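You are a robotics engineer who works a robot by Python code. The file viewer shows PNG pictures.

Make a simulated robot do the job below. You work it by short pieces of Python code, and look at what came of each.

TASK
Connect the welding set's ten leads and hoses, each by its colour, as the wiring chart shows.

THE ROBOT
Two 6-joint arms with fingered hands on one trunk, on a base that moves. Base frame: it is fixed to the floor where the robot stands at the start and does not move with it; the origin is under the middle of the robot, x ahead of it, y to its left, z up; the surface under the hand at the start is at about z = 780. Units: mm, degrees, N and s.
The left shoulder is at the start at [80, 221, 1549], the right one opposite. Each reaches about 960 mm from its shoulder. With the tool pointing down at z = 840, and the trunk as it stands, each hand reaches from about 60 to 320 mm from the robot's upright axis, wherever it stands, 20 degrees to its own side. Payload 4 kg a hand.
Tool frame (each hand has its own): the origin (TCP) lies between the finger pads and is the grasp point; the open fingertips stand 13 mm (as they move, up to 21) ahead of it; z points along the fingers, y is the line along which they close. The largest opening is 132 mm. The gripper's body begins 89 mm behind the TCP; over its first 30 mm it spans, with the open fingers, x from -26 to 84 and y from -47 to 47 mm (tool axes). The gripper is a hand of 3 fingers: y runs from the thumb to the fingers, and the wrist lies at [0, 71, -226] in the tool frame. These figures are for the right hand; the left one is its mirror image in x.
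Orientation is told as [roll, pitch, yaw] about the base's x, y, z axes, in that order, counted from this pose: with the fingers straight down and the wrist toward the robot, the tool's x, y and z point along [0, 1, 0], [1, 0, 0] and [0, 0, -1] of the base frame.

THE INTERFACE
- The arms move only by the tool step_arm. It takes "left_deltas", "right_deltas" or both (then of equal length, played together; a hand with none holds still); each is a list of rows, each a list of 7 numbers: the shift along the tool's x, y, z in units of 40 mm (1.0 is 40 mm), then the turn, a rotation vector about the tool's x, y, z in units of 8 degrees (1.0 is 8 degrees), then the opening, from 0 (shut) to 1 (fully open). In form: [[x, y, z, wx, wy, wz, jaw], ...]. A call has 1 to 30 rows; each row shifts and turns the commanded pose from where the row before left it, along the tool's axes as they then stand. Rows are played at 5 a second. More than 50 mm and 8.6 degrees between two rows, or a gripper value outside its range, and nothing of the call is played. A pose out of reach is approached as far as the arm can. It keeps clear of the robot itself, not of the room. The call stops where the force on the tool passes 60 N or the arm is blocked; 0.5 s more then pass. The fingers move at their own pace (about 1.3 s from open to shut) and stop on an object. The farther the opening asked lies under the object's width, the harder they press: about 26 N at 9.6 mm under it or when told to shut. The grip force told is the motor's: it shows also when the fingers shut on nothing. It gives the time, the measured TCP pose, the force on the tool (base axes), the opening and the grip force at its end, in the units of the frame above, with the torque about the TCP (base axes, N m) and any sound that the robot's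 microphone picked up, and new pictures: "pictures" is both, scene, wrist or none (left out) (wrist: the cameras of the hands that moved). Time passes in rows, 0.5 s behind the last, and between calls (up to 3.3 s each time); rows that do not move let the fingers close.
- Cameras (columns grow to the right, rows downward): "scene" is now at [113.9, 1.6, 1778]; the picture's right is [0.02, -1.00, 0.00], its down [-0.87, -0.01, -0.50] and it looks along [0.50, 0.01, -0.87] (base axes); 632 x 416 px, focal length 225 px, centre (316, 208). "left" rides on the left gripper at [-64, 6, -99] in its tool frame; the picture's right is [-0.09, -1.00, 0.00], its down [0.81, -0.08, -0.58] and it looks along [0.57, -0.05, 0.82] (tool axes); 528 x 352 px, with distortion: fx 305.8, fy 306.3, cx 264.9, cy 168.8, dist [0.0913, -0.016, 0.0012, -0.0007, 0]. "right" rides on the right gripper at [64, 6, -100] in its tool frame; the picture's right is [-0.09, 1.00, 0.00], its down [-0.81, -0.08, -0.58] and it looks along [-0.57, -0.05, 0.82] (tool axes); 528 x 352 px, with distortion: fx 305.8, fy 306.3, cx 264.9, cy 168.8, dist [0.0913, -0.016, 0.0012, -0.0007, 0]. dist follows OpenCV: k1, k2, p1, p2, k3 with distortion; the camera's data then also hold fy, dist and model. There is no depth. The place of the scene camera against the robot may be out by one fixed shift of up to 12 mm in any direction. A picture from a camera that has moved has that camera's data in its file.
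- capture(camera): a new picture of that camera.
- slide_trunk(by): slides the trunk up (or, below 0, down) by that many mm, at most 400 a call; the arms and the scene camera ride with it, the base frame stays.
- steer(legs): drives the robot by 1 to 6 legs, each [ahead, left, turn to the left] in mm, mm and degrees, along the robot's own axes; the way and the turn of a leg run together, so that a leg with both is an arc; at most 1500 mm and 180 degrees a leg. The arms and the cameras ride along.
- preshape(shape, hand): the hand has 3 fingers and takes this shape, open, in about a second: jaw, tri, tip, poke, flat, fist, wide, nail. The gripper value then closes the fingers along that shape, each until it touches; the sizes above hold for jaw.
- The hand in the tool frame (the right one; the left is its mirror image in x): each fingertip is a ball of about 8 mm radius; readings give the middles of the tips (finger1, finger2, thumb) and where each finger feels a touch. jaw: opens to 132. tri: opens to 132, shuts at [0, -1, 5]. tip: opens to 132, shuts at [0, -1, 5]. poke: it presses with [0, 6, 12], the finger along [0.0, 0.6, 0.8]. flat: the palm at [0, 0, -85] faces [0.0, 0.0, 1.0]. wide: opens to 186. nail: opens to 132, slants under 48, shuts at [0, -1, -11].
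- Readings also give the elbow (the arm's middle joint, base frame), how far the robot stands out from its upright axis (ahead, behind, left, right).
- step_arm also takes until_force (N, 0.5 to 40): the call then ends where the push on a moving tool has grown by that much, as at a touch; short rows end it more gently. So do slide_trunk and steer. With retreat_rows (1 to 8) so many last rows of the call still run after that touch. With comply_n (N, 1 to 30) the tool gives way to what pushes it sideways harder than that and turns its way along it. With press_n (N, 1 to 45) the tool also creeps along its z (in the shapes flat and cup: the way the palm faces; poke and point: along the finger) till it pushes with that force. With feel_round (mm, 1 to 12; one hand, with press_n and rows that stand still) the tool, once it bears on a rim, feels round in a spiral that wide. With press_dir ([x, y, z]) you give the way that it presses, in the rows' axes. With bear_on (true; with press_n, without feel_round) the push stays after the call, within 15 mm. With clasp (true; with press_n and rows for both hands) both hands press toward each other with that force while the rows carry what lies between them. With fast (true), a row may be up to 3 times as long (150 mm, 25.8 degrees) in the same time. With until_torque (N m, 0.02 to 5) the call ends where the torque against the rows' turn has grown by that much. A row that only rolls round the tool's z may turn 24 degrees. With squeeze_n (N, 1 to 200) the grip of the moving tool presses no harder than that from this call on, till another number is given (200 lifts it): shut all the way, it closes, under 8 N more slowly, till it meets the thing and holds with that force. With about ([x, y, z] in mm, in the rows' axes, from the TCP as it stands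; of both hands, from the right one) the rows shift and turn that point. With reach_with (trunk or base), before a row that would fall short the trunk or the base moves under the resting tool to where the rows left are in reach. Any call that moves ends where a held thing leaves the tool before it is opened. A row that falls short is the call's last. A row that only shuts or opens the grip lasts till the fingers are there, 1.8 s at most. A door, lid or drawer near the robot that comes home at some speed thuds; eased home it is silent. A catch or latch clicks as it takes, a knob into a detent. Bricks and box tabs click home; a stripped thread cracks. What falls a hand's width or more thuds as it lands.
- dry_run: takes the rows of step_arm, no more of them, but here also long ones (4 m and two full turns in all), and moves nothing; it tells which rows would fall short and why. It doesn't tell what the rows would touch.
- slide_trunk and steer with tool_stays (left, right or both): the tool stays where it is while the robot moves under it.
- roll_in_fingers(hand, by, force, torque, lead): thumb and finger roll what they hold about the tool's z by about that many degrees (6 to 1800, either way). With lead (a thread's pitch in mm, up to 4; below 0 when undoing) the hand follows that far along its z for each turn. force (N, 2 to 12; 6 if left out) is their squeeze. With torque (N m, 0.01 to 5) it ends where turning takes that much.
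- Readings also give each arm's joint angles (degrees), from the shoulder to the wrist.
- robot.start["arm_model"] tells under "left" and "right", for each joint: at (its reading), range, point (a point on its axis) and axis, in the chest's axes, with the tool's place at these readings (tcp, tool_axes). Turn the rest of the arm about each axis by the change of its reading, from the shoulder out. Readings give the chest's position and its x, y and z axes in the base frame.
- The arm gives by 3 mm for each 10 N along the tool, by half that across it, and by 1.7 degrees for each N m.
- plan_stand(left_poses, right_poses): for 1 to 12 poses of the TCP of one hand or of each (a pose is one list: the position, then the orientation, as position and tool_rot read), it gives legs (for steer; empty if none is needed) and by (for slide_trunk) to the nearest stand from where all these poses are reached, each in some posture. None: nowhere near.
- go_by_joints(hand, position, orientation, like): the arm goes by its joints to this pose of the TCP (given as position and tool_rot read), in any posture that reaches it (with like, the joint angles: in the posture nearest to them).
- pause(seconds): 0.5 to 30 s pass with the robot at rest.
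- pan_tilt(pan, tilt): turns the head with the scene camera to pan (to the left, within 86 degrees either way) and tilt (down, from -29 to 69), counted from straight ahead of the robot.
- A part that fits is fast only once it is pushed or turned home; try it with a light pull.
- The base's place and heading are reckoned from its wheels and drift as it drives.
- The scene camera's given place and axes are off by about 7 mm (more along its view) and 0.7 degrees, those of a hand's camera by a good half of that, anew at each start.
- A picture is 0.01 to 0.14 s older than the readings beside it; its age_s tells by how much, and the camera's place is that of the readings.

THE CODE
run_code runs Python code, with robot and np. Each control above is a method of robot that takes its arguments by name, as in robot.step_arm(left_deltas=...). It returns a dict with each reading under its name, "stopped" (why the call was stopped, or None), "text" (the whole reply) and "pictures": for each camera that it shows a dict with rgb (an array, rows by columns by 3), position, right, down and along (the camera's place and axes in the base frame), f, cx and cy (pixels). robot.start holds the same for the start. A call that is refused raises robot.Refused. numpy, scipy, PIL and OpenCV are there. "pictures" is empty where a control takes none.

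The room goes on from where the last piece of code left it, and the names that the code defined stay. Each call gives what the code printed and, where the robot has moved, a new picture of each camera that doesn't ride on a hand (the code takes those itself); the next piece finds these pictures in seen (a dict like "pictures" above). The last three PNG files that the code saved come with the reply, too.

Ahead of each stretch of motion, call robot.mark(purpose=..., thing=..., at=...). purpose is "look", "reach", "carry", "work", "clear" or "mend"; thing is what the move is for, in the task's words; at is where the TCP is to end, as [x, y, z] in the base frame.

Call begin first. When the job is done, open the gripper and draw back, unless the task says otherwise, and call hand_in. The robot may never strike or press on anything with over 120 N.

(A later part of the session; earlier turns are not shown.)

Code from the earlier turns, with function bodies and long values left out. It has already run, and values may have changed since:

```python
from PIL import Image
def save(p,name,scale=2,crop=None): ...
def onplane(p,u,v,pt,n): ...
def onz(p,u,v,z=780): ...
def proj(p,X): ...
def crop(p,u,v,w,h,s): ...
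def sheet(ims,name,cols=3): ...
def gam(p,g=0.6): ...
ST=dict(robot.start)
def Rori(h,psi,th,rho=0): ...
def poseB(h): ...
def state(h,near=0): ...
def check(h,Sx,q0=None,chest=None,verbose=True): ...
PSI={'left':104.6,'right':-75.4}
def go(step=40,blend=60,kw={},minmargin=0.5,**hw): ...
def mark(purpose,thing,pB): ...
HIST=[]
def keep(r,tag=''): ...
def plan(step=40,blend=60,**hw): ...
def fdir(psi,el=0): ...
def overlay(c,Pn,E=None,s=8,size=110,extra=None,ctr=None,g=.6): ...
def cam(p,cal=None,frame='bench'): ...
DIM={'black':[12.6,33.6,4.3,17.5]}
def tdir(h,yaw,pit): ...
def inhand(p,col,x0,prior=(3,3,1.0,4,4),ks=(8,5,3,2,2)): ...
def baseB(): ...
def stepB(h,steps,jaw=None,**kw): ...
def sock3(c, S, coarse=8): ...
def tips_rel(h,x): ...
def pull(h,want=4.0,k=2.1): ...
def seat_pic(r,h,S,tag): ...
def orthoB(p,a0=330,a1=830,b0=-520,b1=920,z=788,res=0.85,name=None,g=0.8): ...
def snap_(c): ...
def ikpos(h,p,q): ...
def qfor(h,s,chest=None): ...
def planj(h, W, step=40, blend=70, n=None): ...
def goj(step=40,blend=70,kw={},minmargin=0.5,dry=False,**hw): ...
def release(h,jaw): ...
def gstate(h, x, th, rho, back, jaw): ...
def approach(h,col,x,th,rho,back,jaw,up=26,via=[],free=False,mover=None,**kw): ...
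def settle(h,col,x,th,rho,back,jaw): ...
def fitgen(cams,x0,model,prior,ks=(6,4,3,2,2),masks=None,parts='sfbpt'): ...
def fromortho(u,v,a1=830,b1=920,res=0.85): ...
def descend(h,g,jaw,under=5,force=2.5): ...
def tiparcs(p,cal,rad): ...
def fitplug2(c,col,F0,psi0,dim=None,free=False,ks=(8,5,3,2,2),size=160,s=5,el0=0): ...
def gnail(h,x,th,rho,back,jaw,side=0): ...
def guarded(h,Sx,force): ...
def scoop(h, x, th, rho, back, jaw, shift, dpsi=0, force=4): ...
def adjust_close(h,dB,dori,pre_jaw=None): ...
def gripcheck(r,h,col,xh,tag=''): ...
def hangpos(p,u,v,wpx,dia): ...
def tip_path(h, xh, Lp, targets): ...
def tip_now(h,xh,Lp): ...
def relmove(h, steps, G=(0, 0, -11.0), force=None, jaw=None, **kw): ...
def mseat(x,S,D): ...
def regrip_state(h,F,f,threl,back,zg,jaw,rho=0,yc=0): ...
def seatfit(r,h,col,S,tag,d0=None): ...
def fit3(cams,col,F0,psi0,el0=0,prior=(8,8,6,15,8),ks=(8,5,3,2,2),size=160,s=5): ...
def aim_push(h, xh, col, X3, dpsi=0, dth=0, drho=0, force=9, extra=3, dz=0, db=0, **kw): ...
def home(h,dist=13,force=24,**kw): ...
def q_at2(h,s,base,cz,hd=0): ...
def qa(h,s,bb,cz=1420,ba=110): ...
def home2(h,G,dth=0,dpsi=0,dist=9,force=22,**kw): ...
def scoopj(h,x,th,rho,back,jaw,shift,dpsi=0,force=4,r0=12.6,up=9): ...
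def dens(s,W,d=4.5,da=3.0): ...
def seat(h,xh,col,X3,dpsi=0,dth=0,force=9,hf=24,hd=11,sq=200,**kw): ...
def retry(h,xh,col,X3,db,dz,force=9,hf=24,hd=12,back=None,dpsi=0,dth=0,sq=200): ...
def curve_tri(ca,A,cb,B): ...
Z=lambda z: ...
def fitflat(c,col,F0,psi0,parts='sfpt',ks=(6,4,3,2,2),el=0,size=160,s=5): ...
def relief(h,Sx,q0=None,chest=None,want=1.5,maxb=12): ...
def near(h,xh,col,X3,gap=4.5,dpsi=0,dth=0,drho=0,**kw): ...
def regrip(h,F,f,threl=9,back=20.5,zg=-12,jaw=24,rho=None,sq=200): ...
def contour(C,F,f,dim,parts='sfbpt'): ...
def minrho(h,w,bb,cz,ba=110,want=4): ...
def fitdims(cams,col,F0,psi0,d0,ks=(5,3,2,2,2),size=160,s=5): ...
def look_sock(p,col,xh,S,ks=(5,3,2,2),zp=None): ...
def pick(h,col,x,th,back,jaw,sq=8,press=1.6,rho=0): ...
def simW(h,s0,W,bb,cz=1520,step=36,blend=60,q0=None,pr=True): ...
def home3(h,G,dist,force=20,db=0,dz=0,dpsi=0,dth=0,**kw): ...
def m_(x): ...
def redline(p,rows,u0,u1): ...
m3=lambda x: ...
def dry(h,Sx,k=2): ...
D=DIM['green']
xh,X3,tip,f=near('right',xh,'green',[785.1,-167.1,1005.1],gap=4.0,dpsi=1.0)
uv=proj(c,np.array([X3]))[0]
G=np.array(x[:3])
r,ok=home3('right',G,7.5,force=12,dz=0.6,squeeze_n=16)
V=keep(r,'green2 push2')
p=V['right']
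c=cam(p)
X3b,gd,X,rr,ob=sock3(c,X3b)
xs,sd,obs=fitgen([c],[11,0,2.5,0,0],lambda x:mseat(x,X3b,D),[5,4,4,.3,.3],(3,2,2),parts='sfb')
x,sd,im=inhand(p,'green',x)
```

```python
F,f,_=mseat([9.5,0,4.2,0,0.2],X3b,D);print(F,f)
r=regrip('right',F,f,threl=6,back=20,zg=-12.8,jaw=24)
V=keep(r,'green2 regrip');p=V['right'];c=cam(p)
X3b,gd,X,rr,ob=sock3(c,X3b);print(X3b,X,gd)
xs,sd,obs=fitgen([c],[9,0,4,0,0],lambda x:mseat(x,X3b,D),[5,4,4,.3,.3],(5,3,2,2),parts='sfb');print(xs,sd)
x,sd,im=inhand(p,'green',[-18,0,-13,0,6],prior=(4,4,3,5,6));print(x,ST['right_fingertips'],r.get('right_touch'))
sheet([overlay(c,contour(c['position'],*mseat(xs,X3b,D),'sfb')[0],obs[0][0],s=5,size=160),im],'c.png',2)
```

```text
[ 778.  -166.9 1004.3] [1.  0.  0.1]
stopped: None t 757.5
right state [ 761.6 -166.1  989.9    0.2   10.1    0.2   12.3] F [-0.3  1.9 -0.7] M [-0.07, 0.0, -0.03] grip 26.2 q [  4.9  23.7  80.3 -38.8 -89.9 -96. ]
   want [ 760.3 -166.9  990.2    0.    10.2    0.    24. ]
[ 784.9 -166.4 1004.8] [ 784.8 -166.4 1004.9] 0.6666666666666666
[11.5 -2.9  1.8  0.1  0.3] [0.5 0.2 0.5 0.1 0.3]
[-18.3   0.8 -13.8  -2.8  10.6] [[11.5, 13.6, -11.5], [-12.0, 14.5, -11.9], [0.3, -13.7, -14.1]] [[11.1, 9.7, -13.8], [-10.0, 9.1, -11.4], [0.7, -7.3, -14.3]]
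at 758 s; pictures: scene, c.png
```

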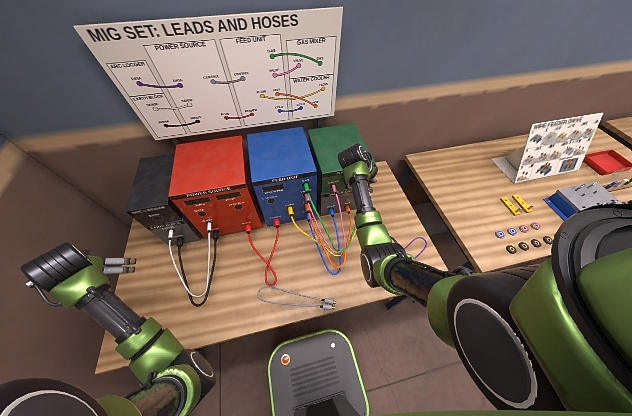

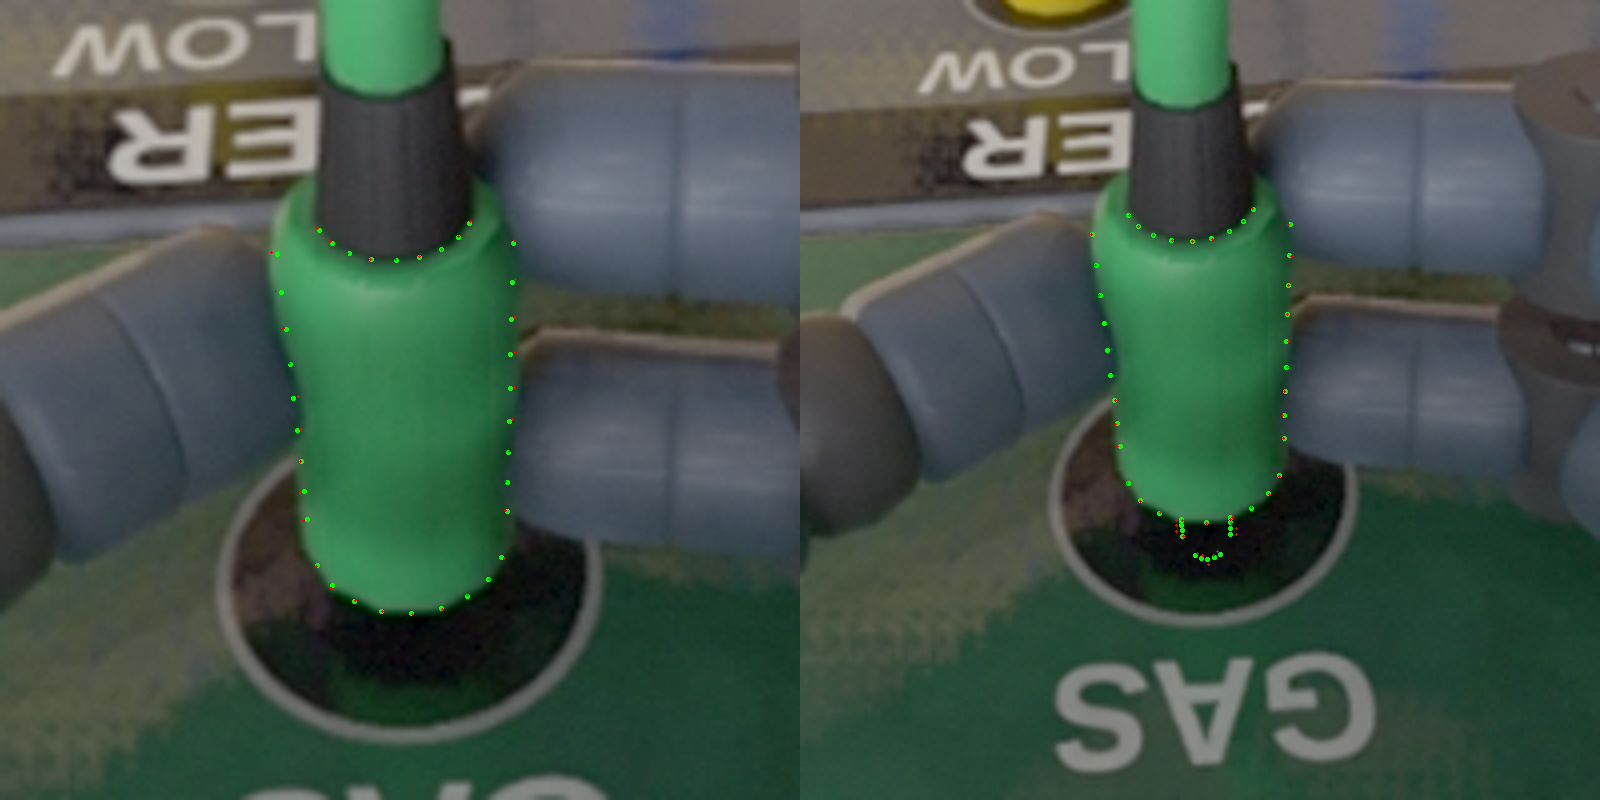

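```python
G=np.array(x[:3])+tdir('right',x[3],x[4])*5
r,ok=home3('right',G,6+8,force=21,dz=0.3,db=0.3,dpsi=2.5,squeeze_n=200)
V=keep(r,'green2 home');p=V['right'];c=cam(p)
X3b,gd,X,rr,ob=sock3(c,X3b);print(X3b,X,gd)
xs,sd,obs=fitgen([c],[15,0,1,0,0],lambda x:mseat(x,X3b,D),[5,4,4,.3,.3],(5,3,2,2),parts='sfb');print(xs,sd)
overlay(c,contour(c['position'],*mseat(xs,X3b,D),'sfb')[0],obs[0][0],s=5,size=160).save('c.png')
```

```text
stopped: None t 760.2
   heard: snap
right state [ 769.2 -167.6  989.5    2.5   10.3   -0.1   12.3] F [-18.    1.2  -0.3] M [-0.05, -0.25, -0.01] grip 25.5 q [  5.   24.9  77.9 -38.4 -87.4 -97.2]
   touch [[11.0, 9.0, -13.8], [-11.0, 9.5, -12.4], [0.1, -7.4, -14.0]] tips [[11.5, 13.6, -11.5], [-11.9, 14.0, -12.0], [0.3, -13.7, -14.1]] front 786.6
   snapped True
[ 784.6 -166.2 1004.6] [ 784.9 -166.2 1004.4] 0.5
[17.4 -0.7  1.7 -0.1  0.3] [0.5 0.3 0.5 0.1 0.3]
at 760 s; pictures: scene, c.png
```

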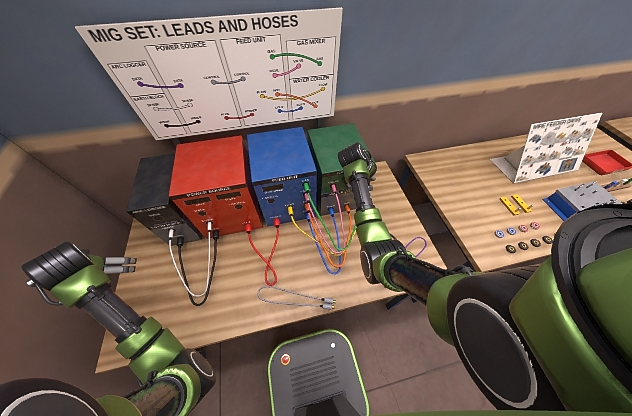

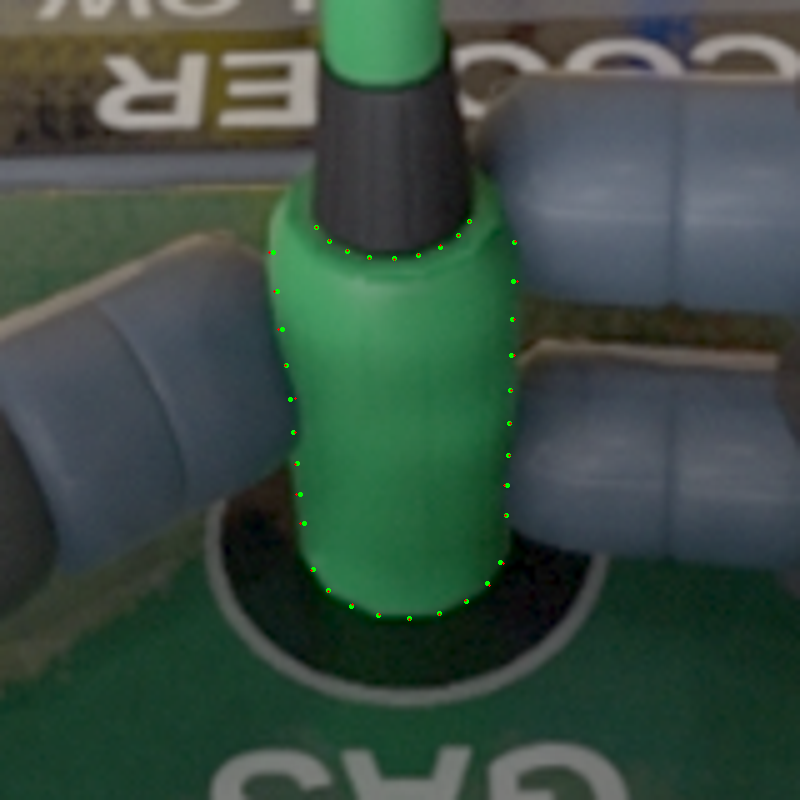

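```python
mark('work','light pull on the green plug',state('right'))
r=pull('right',4.2,2.05);V=keep(r,'green2 pull');p=V['right'];c=cam(p)
X3b,gd,X,rr,ob=sock3(c,X3b)
xs,sd,obs=fitgen([c],[16.5,0,1,0,0],lambda x:mseat(x,X3b,D),[5,4,4,.3,.3],(5,3,2,2),parts='sfb');print(xs)
ps=snap_('scene');orthoB(ps,name='o.png',a0=330,a1=830,b0=-120,b1=560,res=0.5)
```

```text
stopped: None t 761.8
right state [ 768.1 -168.3  991.1    2.5   10.6    0.    12.4] F [ 6.5 -0.9  0.7] M [0.02, 0.09, -0.04] grip 26.3 q [  5.1  23.9  80.1 -38.3 -88.  -97.7]
   touch [[10.4, 9.8, -14.2], [-11.2, 8.6, -10.6], [-0.2, -7.6, -14.5]]
   pull 6.5 N; moved -1.1
[18.  -1.5  0.4 -0.   0.3]
at 762 s; pictures: scene, o.png
```

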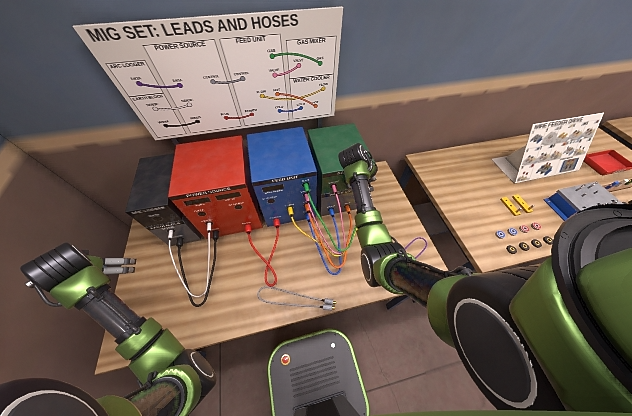

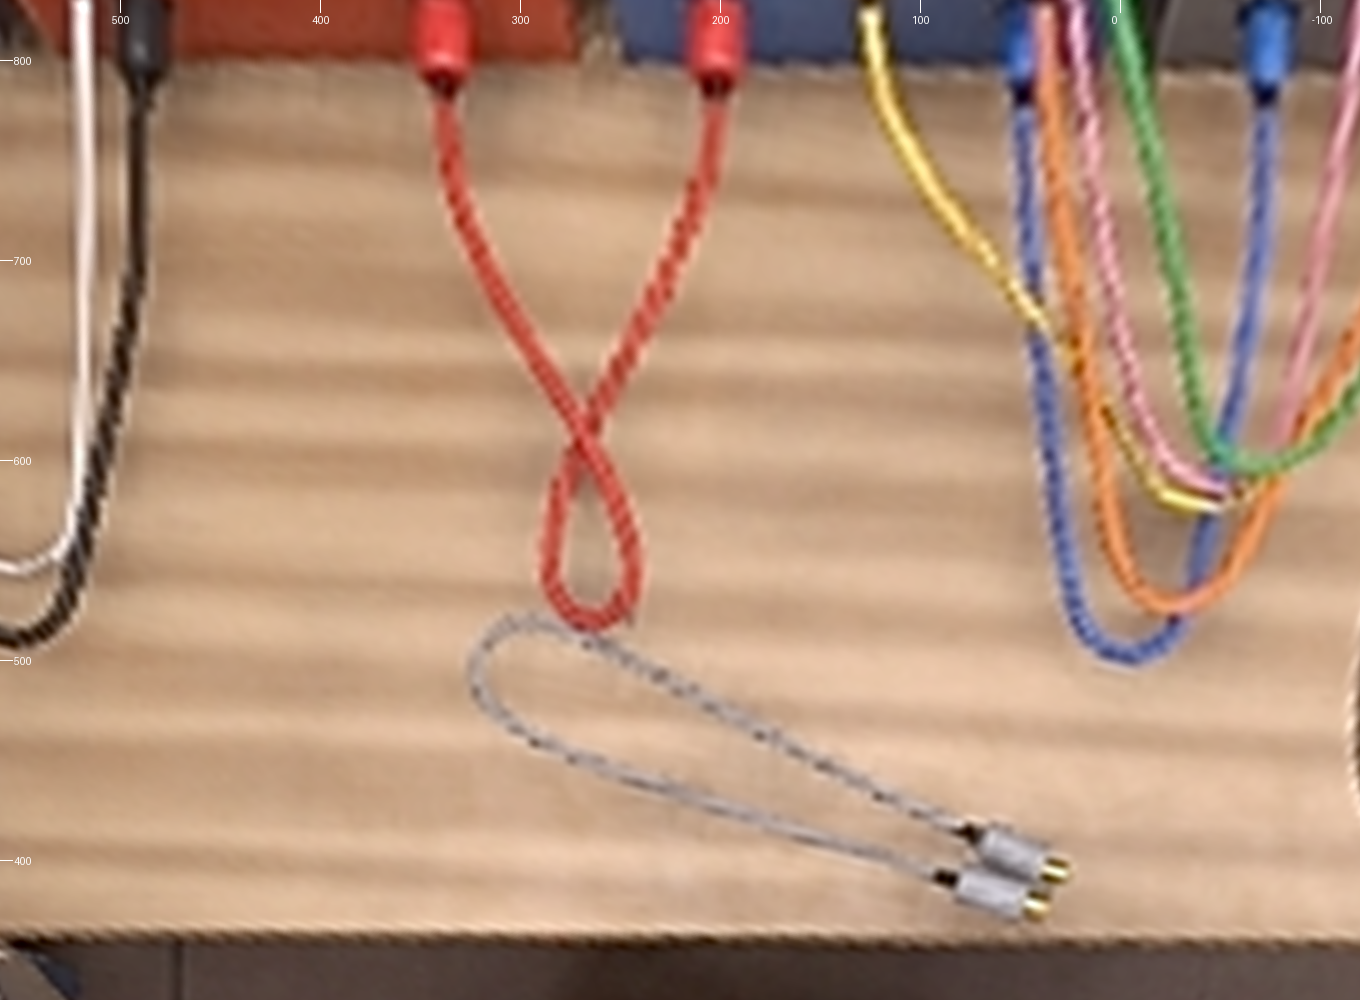

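```python
print(baseB(),ST['chest position'],state('left',-12))
for cz in (1480,1500,1520):
    print(cz)
    for s in ([390,20,790,-112,9,0,0],[430,45,790,-100,9,0,0],[400,40,840,-108,9,0,0],[430,60,900,-95,15,0,0],[765,320,968,0,9,0,0],[765,190,968,0,9,0,0]):
        print('  ',s[:5],qa('left',s,168.6,cz,112.6))
ps=HIST[-1];c=cam(ps)
crop(gam(c,.7),262,200,150,110,8).save('c.png')
```

```text
[112.9 168.5   0. ] [157.0, 131.1, 1495.8] [ 594.   661.3 1069.5  -11.8   20.1    0.1   59.4]
1480
   [390, 20, 790, -112, 9] ([-65, -4, 85, -28, -48, -121], 42)
   [430, 45, 790, -100, 9] ([-60, -4, 85, -31, -52, -114], 47)
   [400, 40, 840, -108, 9] ([-63, -7, 97, -26, -57, -124], 44)
   [430, 60, 900, -95, 15] ([-57, -10, 108, -25, -64, -119], 39)
   [765, 320, 968, 0, 9] ([-15, 28, 71, -41, -100, -80], 15)
   [765, 190, 968, 0, 9] ([-27, 37, 56, -40, -103, -66], 12)
1500
   [390, 20, 790, -112, 9] ([-65, -3, 81, -29, -45, -119], 42)
   [430, 45, 790, -100, 9] ([-60, -3, 80, -33, -49, -111], 47)
   [400, 40, 840, -108, 9] ([-63, -7, 93, -27, -54, -122], 44)
   [430, 60, 900, -95, 15] ([-57, -10, 105, -26, -61, -117], 42)
   [765, 320, 968, 0, 9] ([-15, 28, 68, -41, -98, -77], 17)
   [765, 190, 968, 0, 9] ([-27, 38, 52, -40, -101, -64], 14)
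1520
   [390, 20, 790, -112, 9] ([-65, -2, 76, -31, -42, -116], 42)
   [430, 45, 790, -100, 9] ([-60, -2, 75, -35, -46, -108], 47)
   [400, 40, 840, -108, 9] ([-63, -6, 89, -28, -51, -120], 44)
   [430, 60, 900, -95, 15] ([-57, -10, 102, -27, -58, -115], 45)
   [765, 320, 968, 0, 9] ([-15, 28, 65, -41, -95, -75], 20)
   [765, 190, 968, 0, 9] ([-27, 38, 47, -39, -97, -61], 18)
at 762 s; pictures: c.png
```

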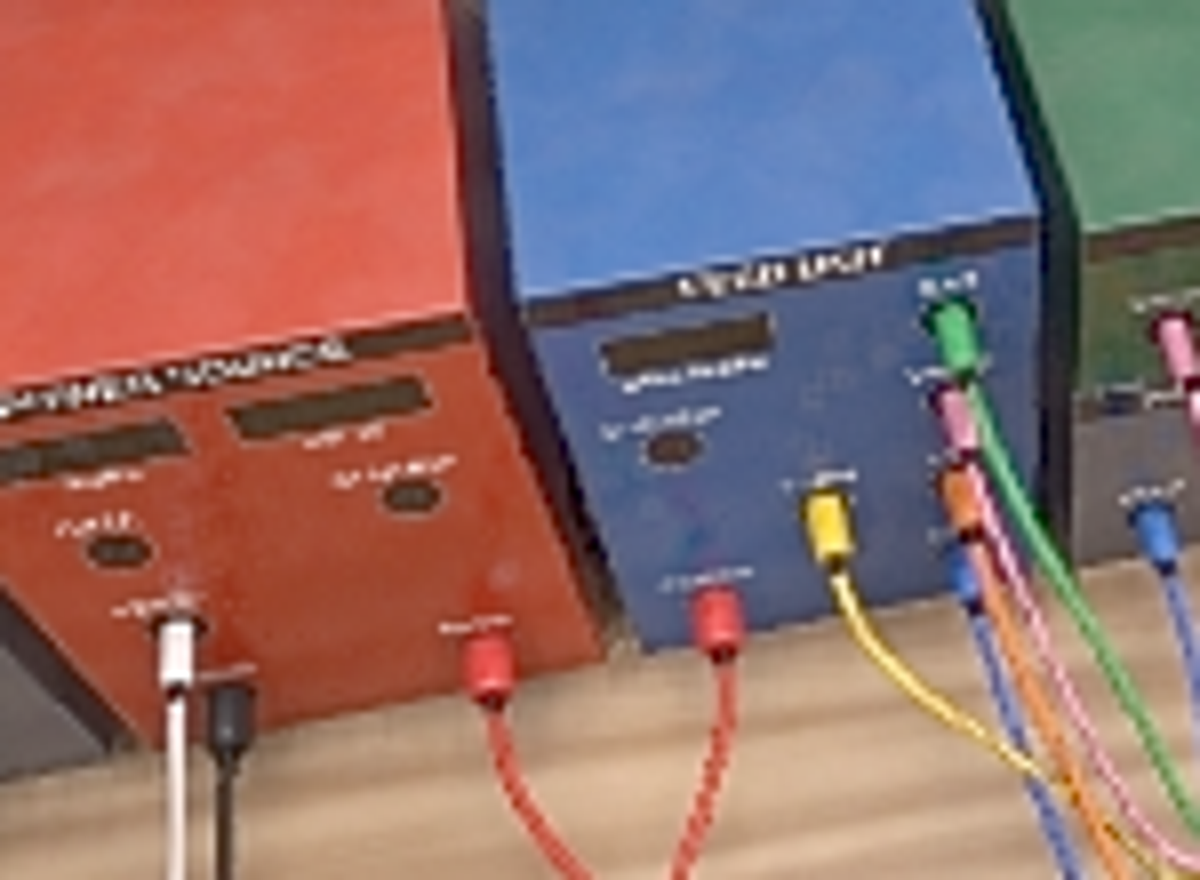

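```python
s=state('right',0)
WR=[[s[0]-8,s[1],s[2]+36,2,13,0,30],[700,-215,1075,4,18,0,45],[610,-320,1090,10,22,0,60]]
WL=[[530,400,1010,-45,18,0,50],[440,140,910,-92,12,0,36],[392,32,832,-110,9,0,29]]
pl_=plan(45,50,right=WR,left=WL)
for h in pl_: check(h,pl_[h][0]);dry(h,pl_[h][0])
```

```text
right rows 18 ik err 0.0 min margin 23.2 at 5 [   8.8   18.1   98.4  -36.   -91.8 -105.3] end [  33.4    7.2  118.8  -15.9  -83.8 -129.6] clear [ 14.9  45.3  80.6   2.8  87.2 345.4 213.8]
every row is in reach
left rows 18 ik err 0.0 min margin 15.0 at 6 [   4.7  -19.5  132.   -14.8  -71.8 -133. ] end [ -64.2   -6.8   92.4  -26.8  -53.  -122.7] clear [225.6 255.7 276.5 178.6 284.7 473.3 380.3]
every row is in reach
at 762 s; pictures: scene
```

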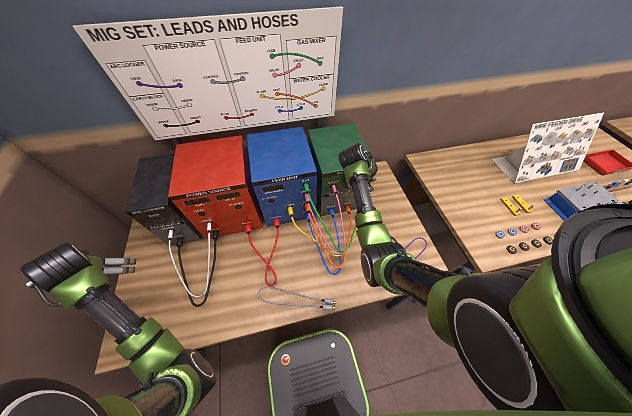

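```python
mark('clear','green plug in the gas mixer',WR[-1])
r=stepB('right',[[1.5,0,0]],jaw=29,pictures='none')
s=state('right',0)
WR[0]=[s[0]-8,s[1],s[2]+36,2,13,0,30]
WL=[[565,400,1000,-45,18,0,50],[455,140,905,-92,12,0,36],[392,32,832,-110,9,0,29]]
mark('reach','grey control lead plug',[395,30,790])
r=go(step=45,blend=50,right=WR,left=WL,kw=dict(pictures='both'))
V=keep(r,'above grey');save(V['left'],'l.png',2)
```

```text
stopped: None t 762.7
right state [ 766.5 -167.5  992.4    2.5   10.5    0.    24.9] F [ 0.3  0.7 -0.4] M [0.04, 0.0, -0.01] grip 0.0 q [  5.1  24.   80.  -38.3 -88.  -97.8]
   touch None
right rows 18 ik err 0.0 min margin 23.3 at 5 [   8.9   18.1   98.3  -35.9  -91.7 -105.4] end [  33.5    7.4  118.4  -15.8  -83.6 -129.6] clear [ 16.8  47.2  82.1   4.4  89.  346.7 215.4]
left rows 18 ik err 0.0 min margin 20.4 at 5 [   9.6  -12.7  126.6  -14.7  -73.  -133. ] end [ -64.2   -6.5   91.9  -26.8  -52.9 -122.6] clear [213.5 242.8 271.7 178.1 280.1 474.7 380.9]
stopped: None t 767.8
right state [ 610.4 -323.7 1089.5   10.3   21.7    0.2   59.4] F [0.3 0.6 0.8] M [-0.01, -0.0, 0.0] grip 0.1 q [  33.6    7.3  118.6  -15.5  -83.9 -130. ]
left state [ 393.9   31.6  831.8 -110.     9.     0.1   29.2] F [ 0.2 -0.  -0.5] M [-0.01, 0.05, 0.02] grip 0.1 q [ -64.2   -6.8   92.2  -27.2  -52.8 -122.4]
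at 768 s; pictures: scene, l.png
```

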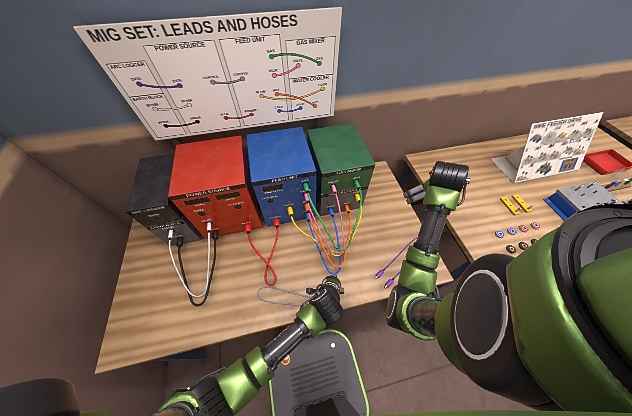

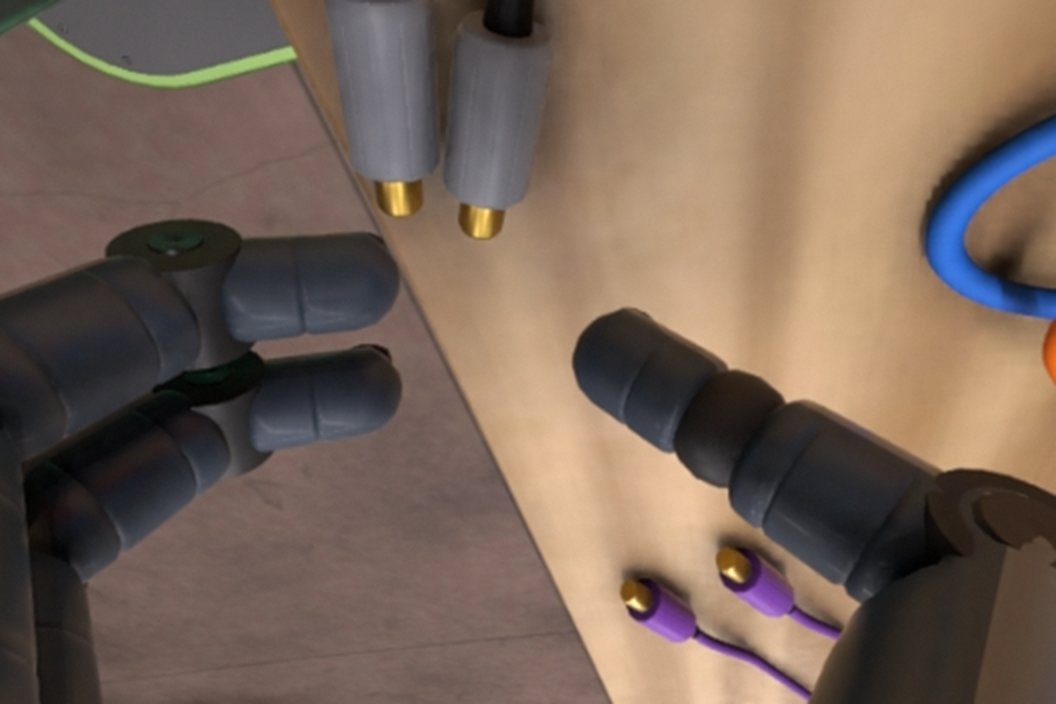

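```python
p=V['left'];c=cam(p)
DIM['grey']=list(DIM['yellow'])
print('edge',[onz(c,u/2,v/2,779.7) for u,v in ((300,62),(380,215),(520,520),(610,700))])
Ff=onz(c,486/2,190/2,789.3);Fn=onz(c,397/2,165/2,789.3);print(Ff,Fn)
xf,im1=fitplug2(c,'grey',Ff,-114,free=True,size=140);xn,im2=fitplug2(c,'grey',Fn,-105,size=140)
print(xf,xn);sheet([im1,im2],'z.png',2)
```

```text
edge [array([359.3,  67.8, 779.7]), array([359.6,  28.3, 779.7]), array([ 354.1, -131.3,  779.7]), array([ 352.3, -371.8,  779.7])]
[391.3  33.9 789.3] [373.4  45.  789.3]
[ 391.5   35.7  790.2 -114.3    1.1    9.7   35.7    5.4   12. ] [ 373.5   46.4  789.3 -108.5   -1.8]
at 768 s; pictures: z.png
```

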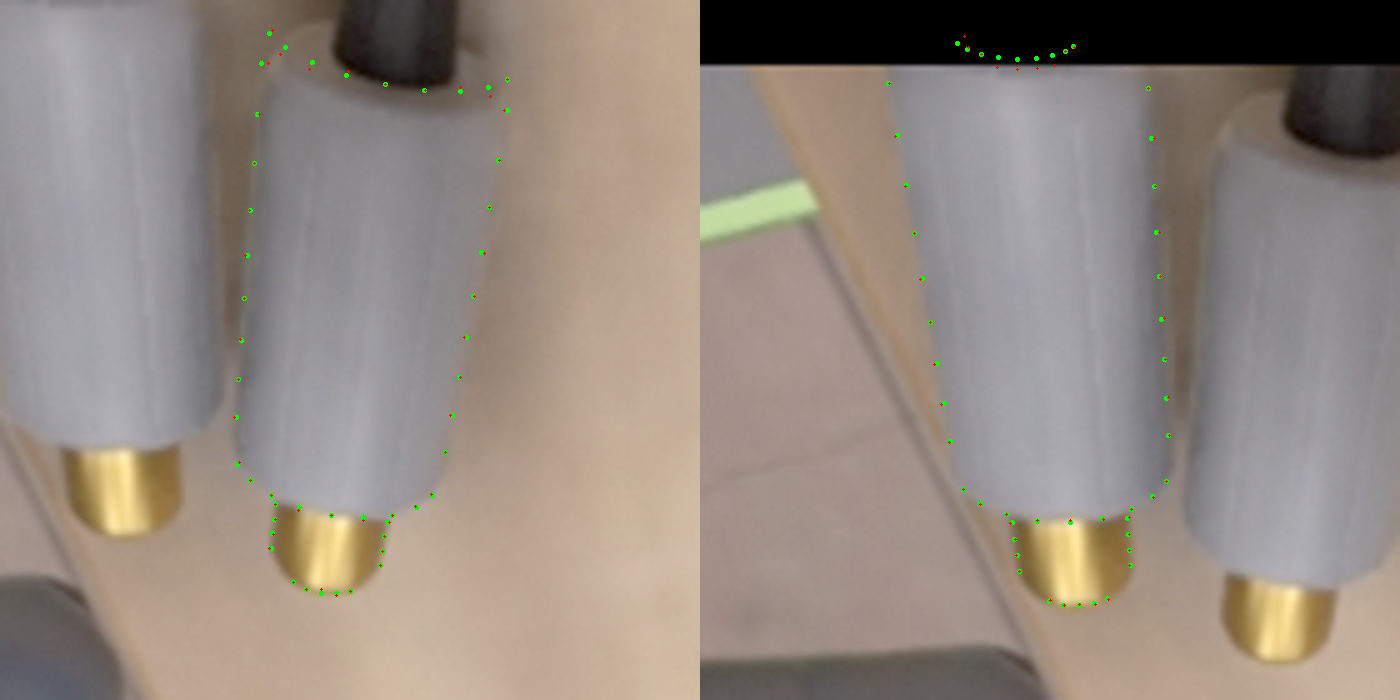

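```python
xf,im1=fitplug2(c,'grey',xf[:2],-114,size=140);print(xf)
seenw={}
for k,q in enumerate(HIST):
    if 'tips' in q:
        T=q['tips'];w=round((T[0,1]+T[1,1])/2-T[2,1]-16)
        if w>40: seenw[(q['hand'],w,round(T[0,2]))]=k
print(sorted(seenw.items()))
```

```text
[ 391.4   35.3  789.6 -114.7    0.6]
[(('left', 45, -11), 80), (('left', 48, 5), 10), (('left', 58, 3), 168), (('left', 60, -3), 252), (('left', 61, -3), 100), (('left', 62, -3), 182), (('left', 71, 5), 144), (('left', 133, 5), 131), (('left', 133, 6), 52), (('right', 41, -11), 214), (('right', 42, 5), 27), (('right', 47, 6), 2), (('right', 51, -10), 213), (('right', 60, -3), 293), (('right', 127, 8), 277), (('right', 133, 4), 81), (('right', 133, 5), 191), (('right', 134, 5), 1)]
at 768 s; pictures: none, as the robot has not moved
```

```python
print([(k,HIST[k]['tag'],HIST[k]['tips'].tolist()) for k in (144,131,252)])
sheet([Image.fromarray(gam(HIST[k],.6)['rgb']) for k in (144,131,252,10)],'z.png',2)
```

```text
[(144, 'cap', [[-12.1, 42.8, 4.6], [11.9, 42.9, 4.5], [0.5, -44.5, 2.9]]), (131, 'left park', [[-12.3, 74.5, 5.0], [11.7, 73.5, 5.2], [0.2, -75.3, 4.1]]), (252, 'cap', [[-12.0, 37.6, -3.4], [12.1, 38.1, -3.3], [-0.2, -38.6, -4.2]])]
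at 768 s; pictures: z.png
```

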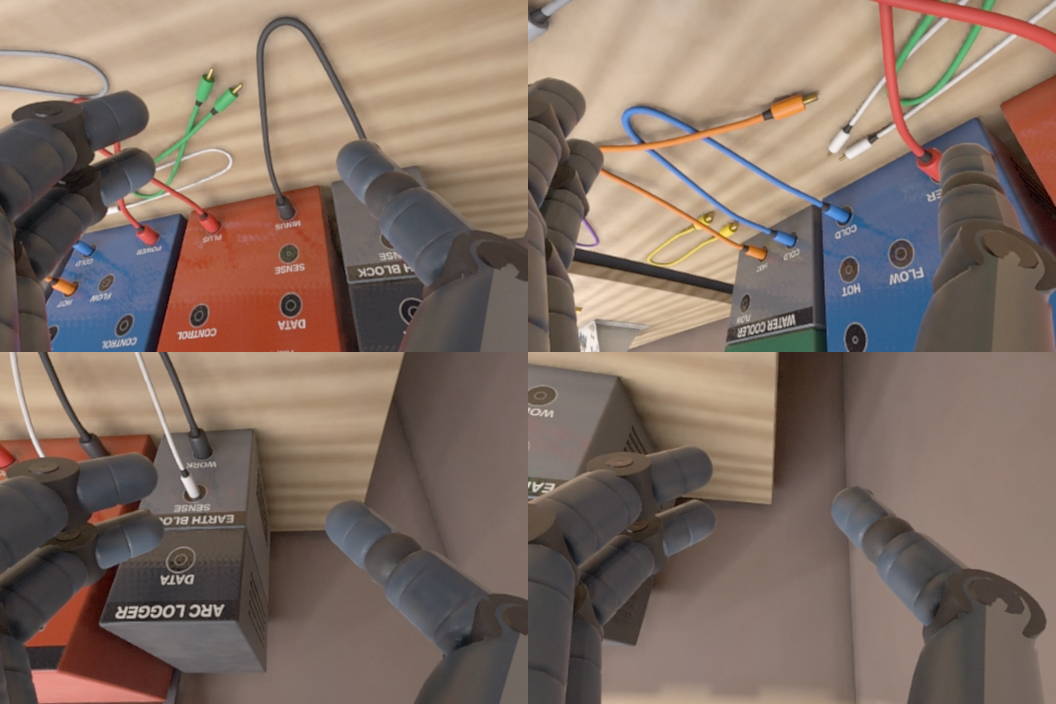

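```python
for k,(u,v) in ((144,(47,117)),(252,(47,472-352)),(10,(625-528,462-352))):
    cc=cam(HIST[k],frame='tool');J=onplane(cc,u,v,[-21,0,0],[1,0,0]);T=HIST[k]['tips'][0];d=J-T
    print(k,J,T,'len',np.hypot(d[1],d[2]).round(1),'slant from vertical',np.degrees(np.arctan2(d[1],-d[2])).round(1))
cc=cam(V['left'],frame='tool');J=onplane(cc,87.5,121,[-21,0,0],[1,0,0]);T=V['left']['tips'][0];d=J-T;print(J,T,np.hypot(d[1],d[2]),np.degrees(np.arctan2(d[1],-d[2])))
save(gam(HIST[131],.6),'z.png',2)
```

```text
144 [-21.   52.7 -20. ] [-12.1  42.8   4.6] len 26.5 slant from vertical 21.9
252 [-21.   51.8 -21.6] [-12.   37.6  -3.4] len 23.1 slant from vertical 37.9
10 [-21.   43.1 -13.1] [-12.8  30.8   5.3] len 22.1 slant from vertical 33.7
[-21.   42.5 -20.2] [-12.2  23.2 -11.3] 21.259841471173893 65.32410035205238
at 768 s; pictures: z.png
```

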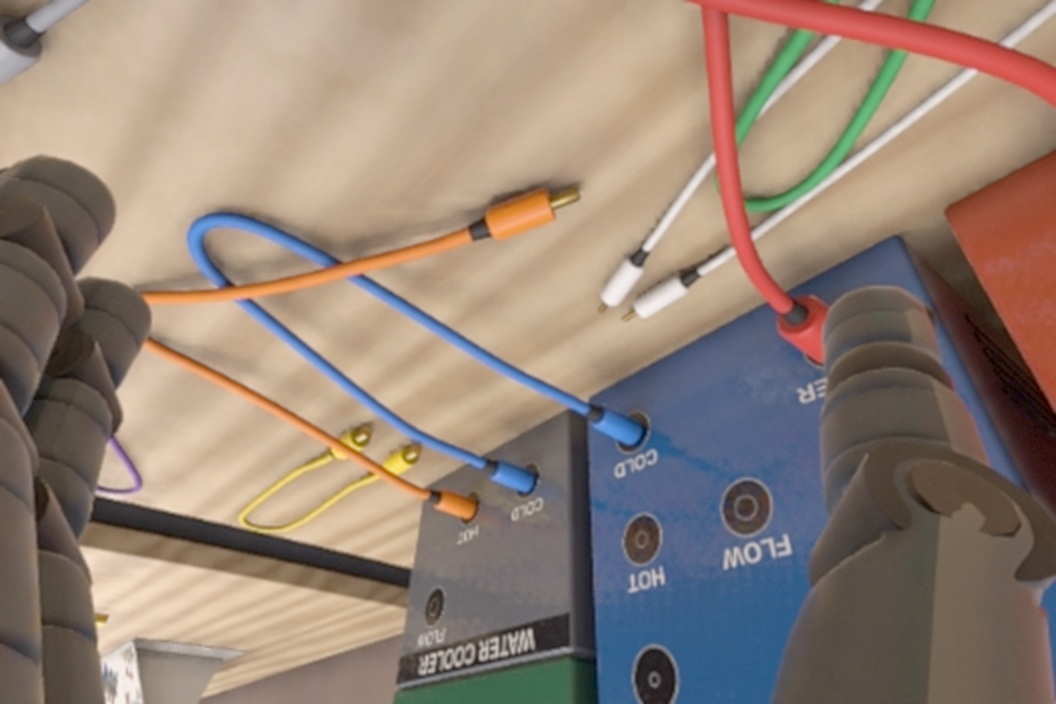

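```python
h='left'
for rho in (7,-7): print(rho,Rori(h,-112,0,rho)[:,1])
rho=7 if Rori(h,-112,0,7)[2,1]<0 else -7
def fstate(M,psi,th,rho,jaw,zc):
    Rt=Rori(h,psi,th,rho);return np.r_[np.r_[M[:2],zc]-Rt@np.array([0,jaw/2+7.5,5.0]),psi,th,rho,jaw]
ff=fdir(-114.7);nf=fdir(-114.7+90)
M=xf[:3]-62*ff-13.3*nf
g=fstate(M,-112,1,rho,76,818);print(M,g)
mark('reach','grey lead, fingers between its two strands',fstate(M,-112,1,rho,76,791))
s=state(h,PSI[h])
r=go(step=22,blend=20,left=[g],kw=dict(pictures='wrist'))
r=keep(r,'grey hover');p=snap_('left');save(p,'l.png',2);print(ST['left_fingertips'])
```

```text
7 [-0.9  0.4 -0.1]
-7 [-0.9  0.4  0.1]
[405.2  97.2 789.6] [ 446.6   80.6  828.5 -112.     1.     7.    76. ]
left rows 6 ik err 0.0 min margin 43.5 at 5 [ -57.8   -9.    92.3  -34.3  -47.4 -128.5] end [ -57.8   -9.    92.3  -34.3  -47.4 -128.5] clear [321.2 348.6 311.  323.4 377.4 533.1 477.1]
stopped: None t 769.4
left state [ 446.    81.6  827.7 -111.9    0.9    6.7   75.8] F [ 0.3 -0.5  0.2] M [-0.0, 0.04, 0.02] grip 0.0 q [ -58.6   -9.3   93.   -34.6  -48.3 -128. ]
[[-11.7, 46.4, 5.0], [11.9, 46.1, 4.8], [0.2, -47.8, 3.8]]
at 769 s; pictures: scene, l.png
```

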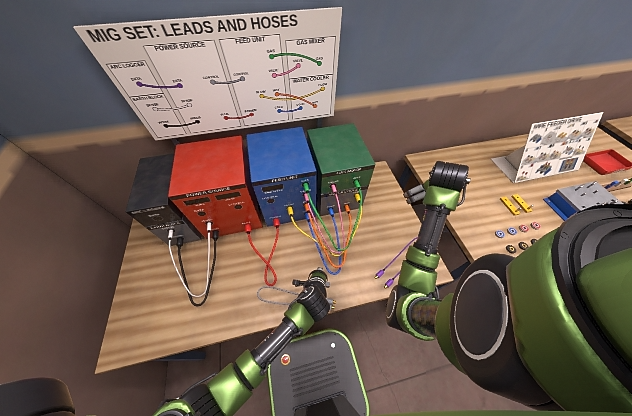

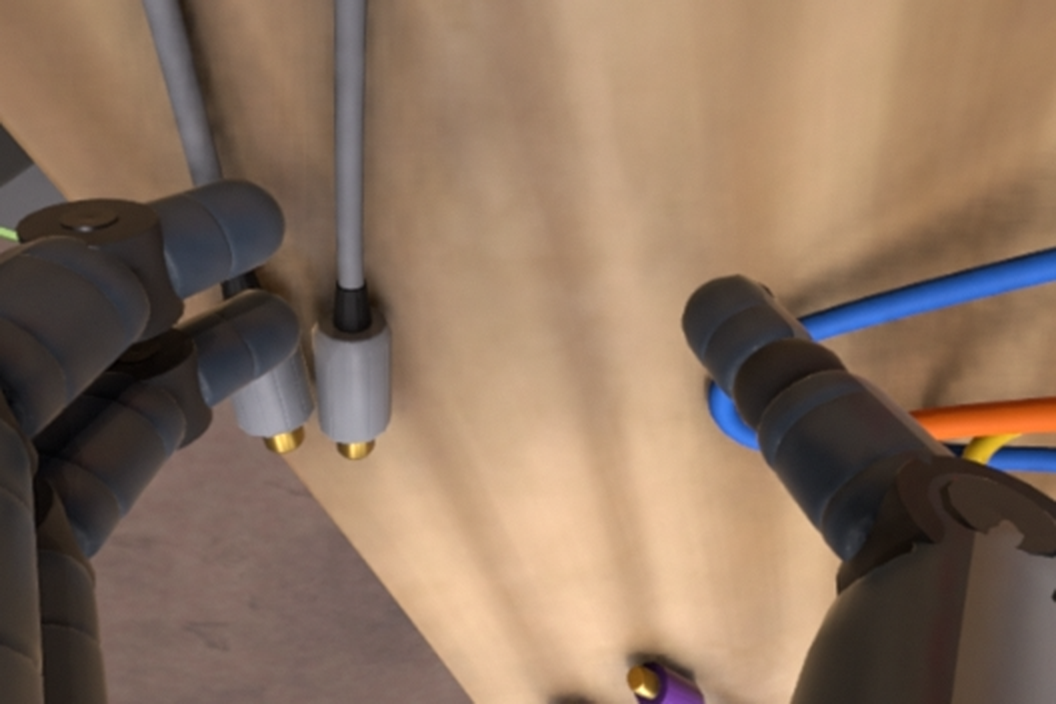

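```python
c=cam(p);xf2,im=fitplug2(c,'grey',xf[:2],-114.7,size=120);print(xf2)
def rel(P): d=np.array(P)[:2]-xf2[:2];return round(float(d@ff[:2]),1),round(float(d@nf[:2]),1)
print('far strand',[rel(onz(c,u/2,v/2,z)) for u,v,z in ((351,290,789),(350,200,787),(350,100,785),(350,10,784))])
print('near strand',[rel(onz(c,u/2,v/2,z)) for u,v,z in ((238,280,789),(207,180,787),(185,100,785),(163,10,784))])
pp,Rt=poseB(h);print('tips',[(rel(pp+Rt@np.array(t)),(pp+Rt@np.array(t))[2].round(1)) for t in ST['left_fingertips']])
print('blue',onz(c,720/2,400/2,785),onz(c,850/2,315/2,785),onz(c,1000/2,275/2,785))
```

```text
[ 391.5   34.9  789.3 -114.8   -5.2]
far strand [(-44.1, 0.0), (-67.3, 0.3), (-89.0, 0.9), (-105.6, 1.6)]
near strand [(-45.0, -25.7), (-68.8, -29.2), (-84.7, -31.1), (-100.4, -32.0)]
tips [((-74.6, -15.9), np.float64(817.1)), ((-51.0, -14.5), np.float64(817.7)), ((-67.3, 77.9), np.float64(829.5))]
blue [498.1  -5.5 785. ] [538.4  14.4 785. ] [579.3  13.3 785. ]
at 769 s; pictures: none, as the robot has not moved
```

```python
mark('work','ease the far grey plug away from the other one',state(h)[:3]+35*nf+[0,0,-27])
st=[[0.25*nf[0],0.25*nf[1],-4.4,0,0,0]]*6
st+= [[3*nf[0],3*nf[1],-0.3,0,0,0]]+[[4.6*nf[0],4.6*nf[1],0,0,0,0]]*7
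r=relmove(h,st,force=3)
p=keep(r,'grey sweep')['left'];save(p,'l.png',2);c=cam(p)
pp,Rt=poseB(h);print('tips',[(rel(pp+Rt@np.array(t)),(pp+Rt@np.array(t))[2].round(1)) for t in ST['left_fingertips']])
```

```text
stopped: None t 772.7
left state [ 479.    65.4  802.6 -111.9    0.9    6.7   76.1] F [0.9 0.1 0.4] M [-0.02, 0.03, -0.01] grip 0.0 q [ -55.2   -3.6   82.9  -34.9  -42.9 -128.3]
   touch None tips [[-11.7, 46.4, 5.0], [11.9, 46.1, 4.8], [0.2, -47.8, 3.8]] front 627.6
tips [((-73.6, 20.8), np.float64(792.0)), ((-50.1, 22.2), np.float64(792.6)), ((-66.3, 114.7), np.float64(804.4))]
at 773 s; pictures: scene, l.png
```

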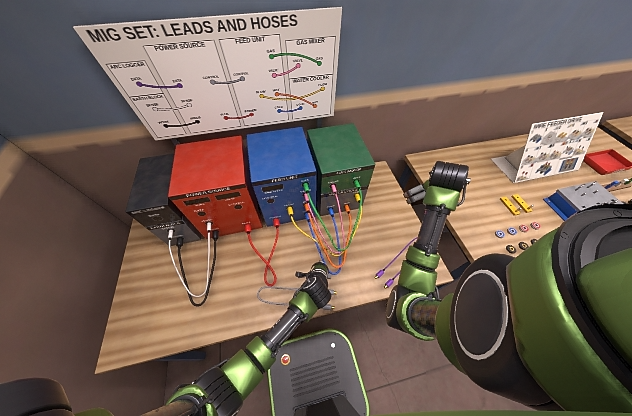

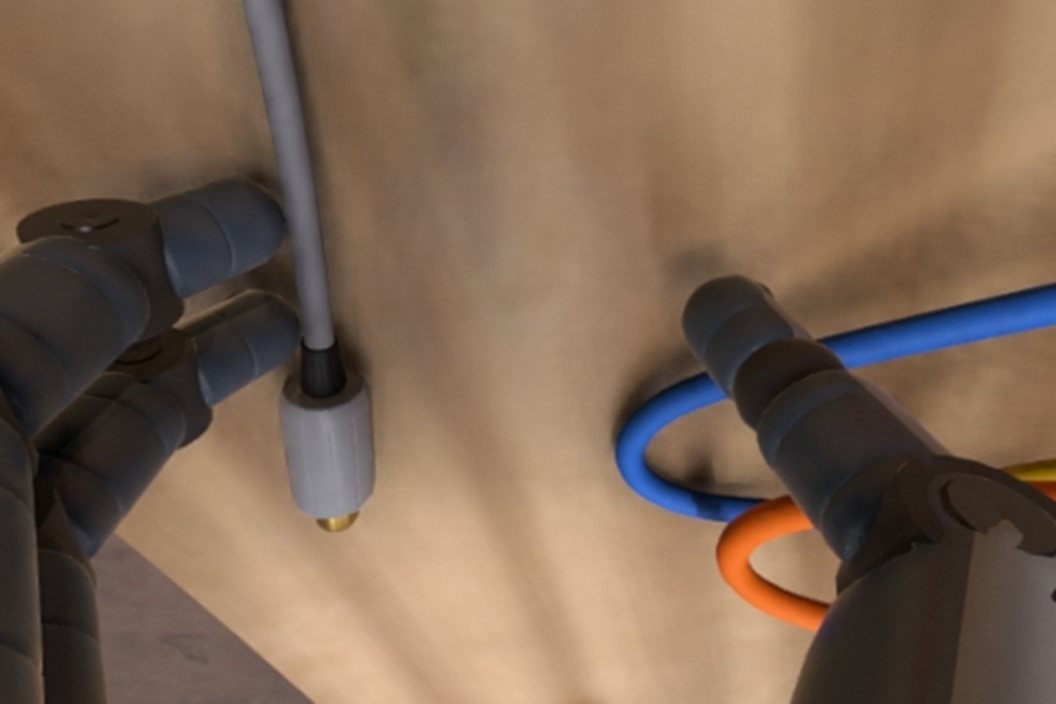

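```python
F0=onz(c,334/2,495/2,789.3);print(F0)
x,im=fitplug2(c,'grey',F0,-118,size=130,el0=-3);print(x,rel(x));im.save('z.png')
ps=snap_('scene');orthoB(ps,name='o.png',a0=330,a1=630,b0=-60,b1=380,res=0.45)
```

```text
[422.1  18.4 789.3]
[ 423.6   20.9  789.3 -113.4   -5.1] (-0.7, 35.1)
at 773 s; pictures: z.png, o.png
```

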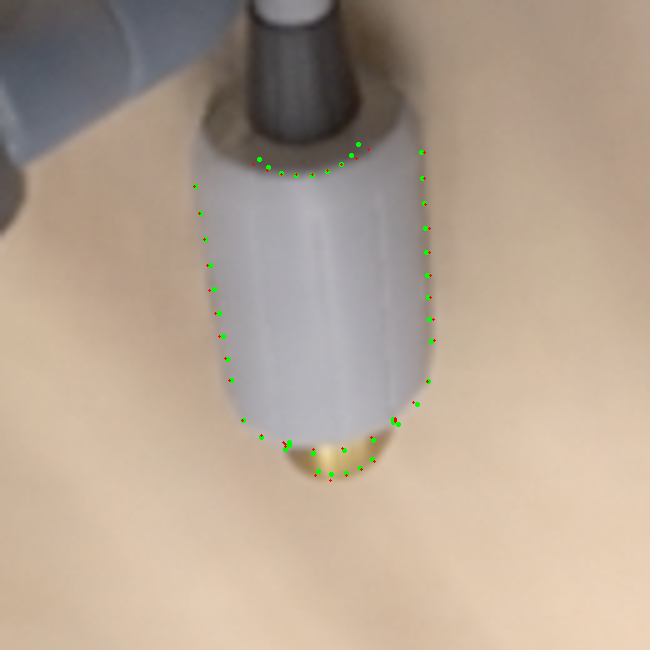

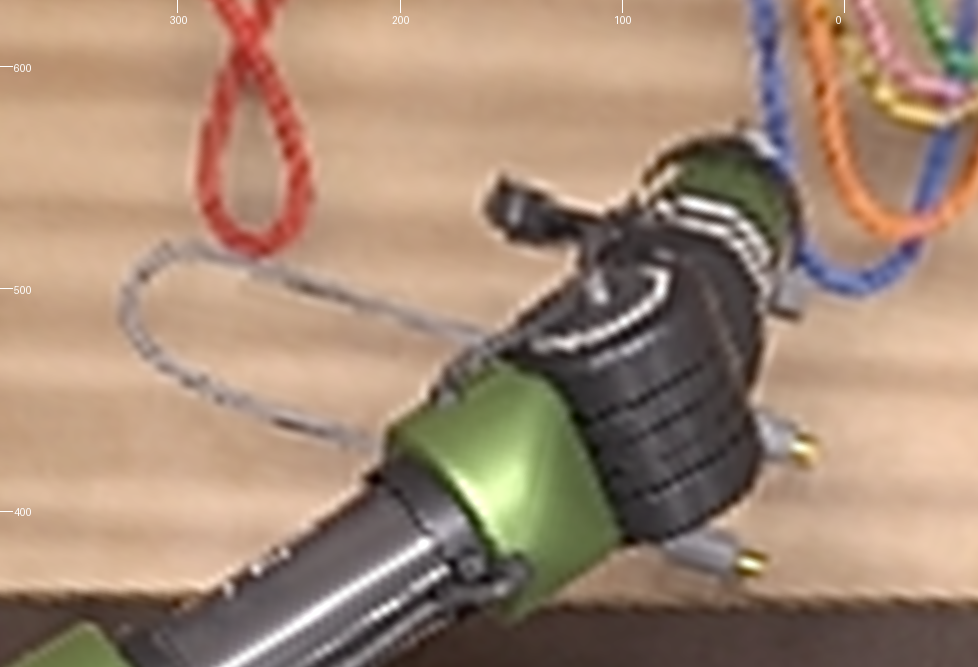

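```python
x=np.array([422.6,19.5,789.3,-113.4,0])
g=gnail(h,x,9,0,20.5,30);g2=g.copy();g2[2]+=27
s=state(h,PSI[h]);w1=s.copy();w1[:3]+=-6*nf+[0,0,20];w1[6]=76
mark('reach','far grey plug',g)
r=go(step=16,blend=14,left=[w1,g2],kw=dict(pictures='wrist'))
p=keep(r,'grey above')['left'];save(p,'l.png',2);c=cam(p)
x,im=fitplug2(c,'grey',x[:2],-113.4,size=150);print(x);im.save('z.png');tips_rel(h,x)
```

```text
left rows 7 ik err 0.0 min margin 38.9 at 6 [ -56.9   -3.7   84.7  -21.1  -44.4 -133.1] end [ -56.9   -3.7   84.7  -21.1  -44.4 -133.1] clear [289.3 316.5 279.3 292.  345.1 521.3 450.7]
stopped: None t 774.8
left state [ 431.    38.3  807.1 -113.3    9.1    0.2   28.8] F [ 0.2  0.7 -0.2] M [0.01, 0.01, 0.01] grip 0.1 q [ -57.4   -4.3   85.5  -21.7  -44.7 -132.2]
[ 424.8   20.9  789.3 -110.7   -4. ]
   along -33.3 side -20.9 up 27.2
   along -9.1 side -22.9 up 31.0
   along -18.9 side 21.9 up 31.7
at 775 s; pictures: scene, l.png, z.png
```

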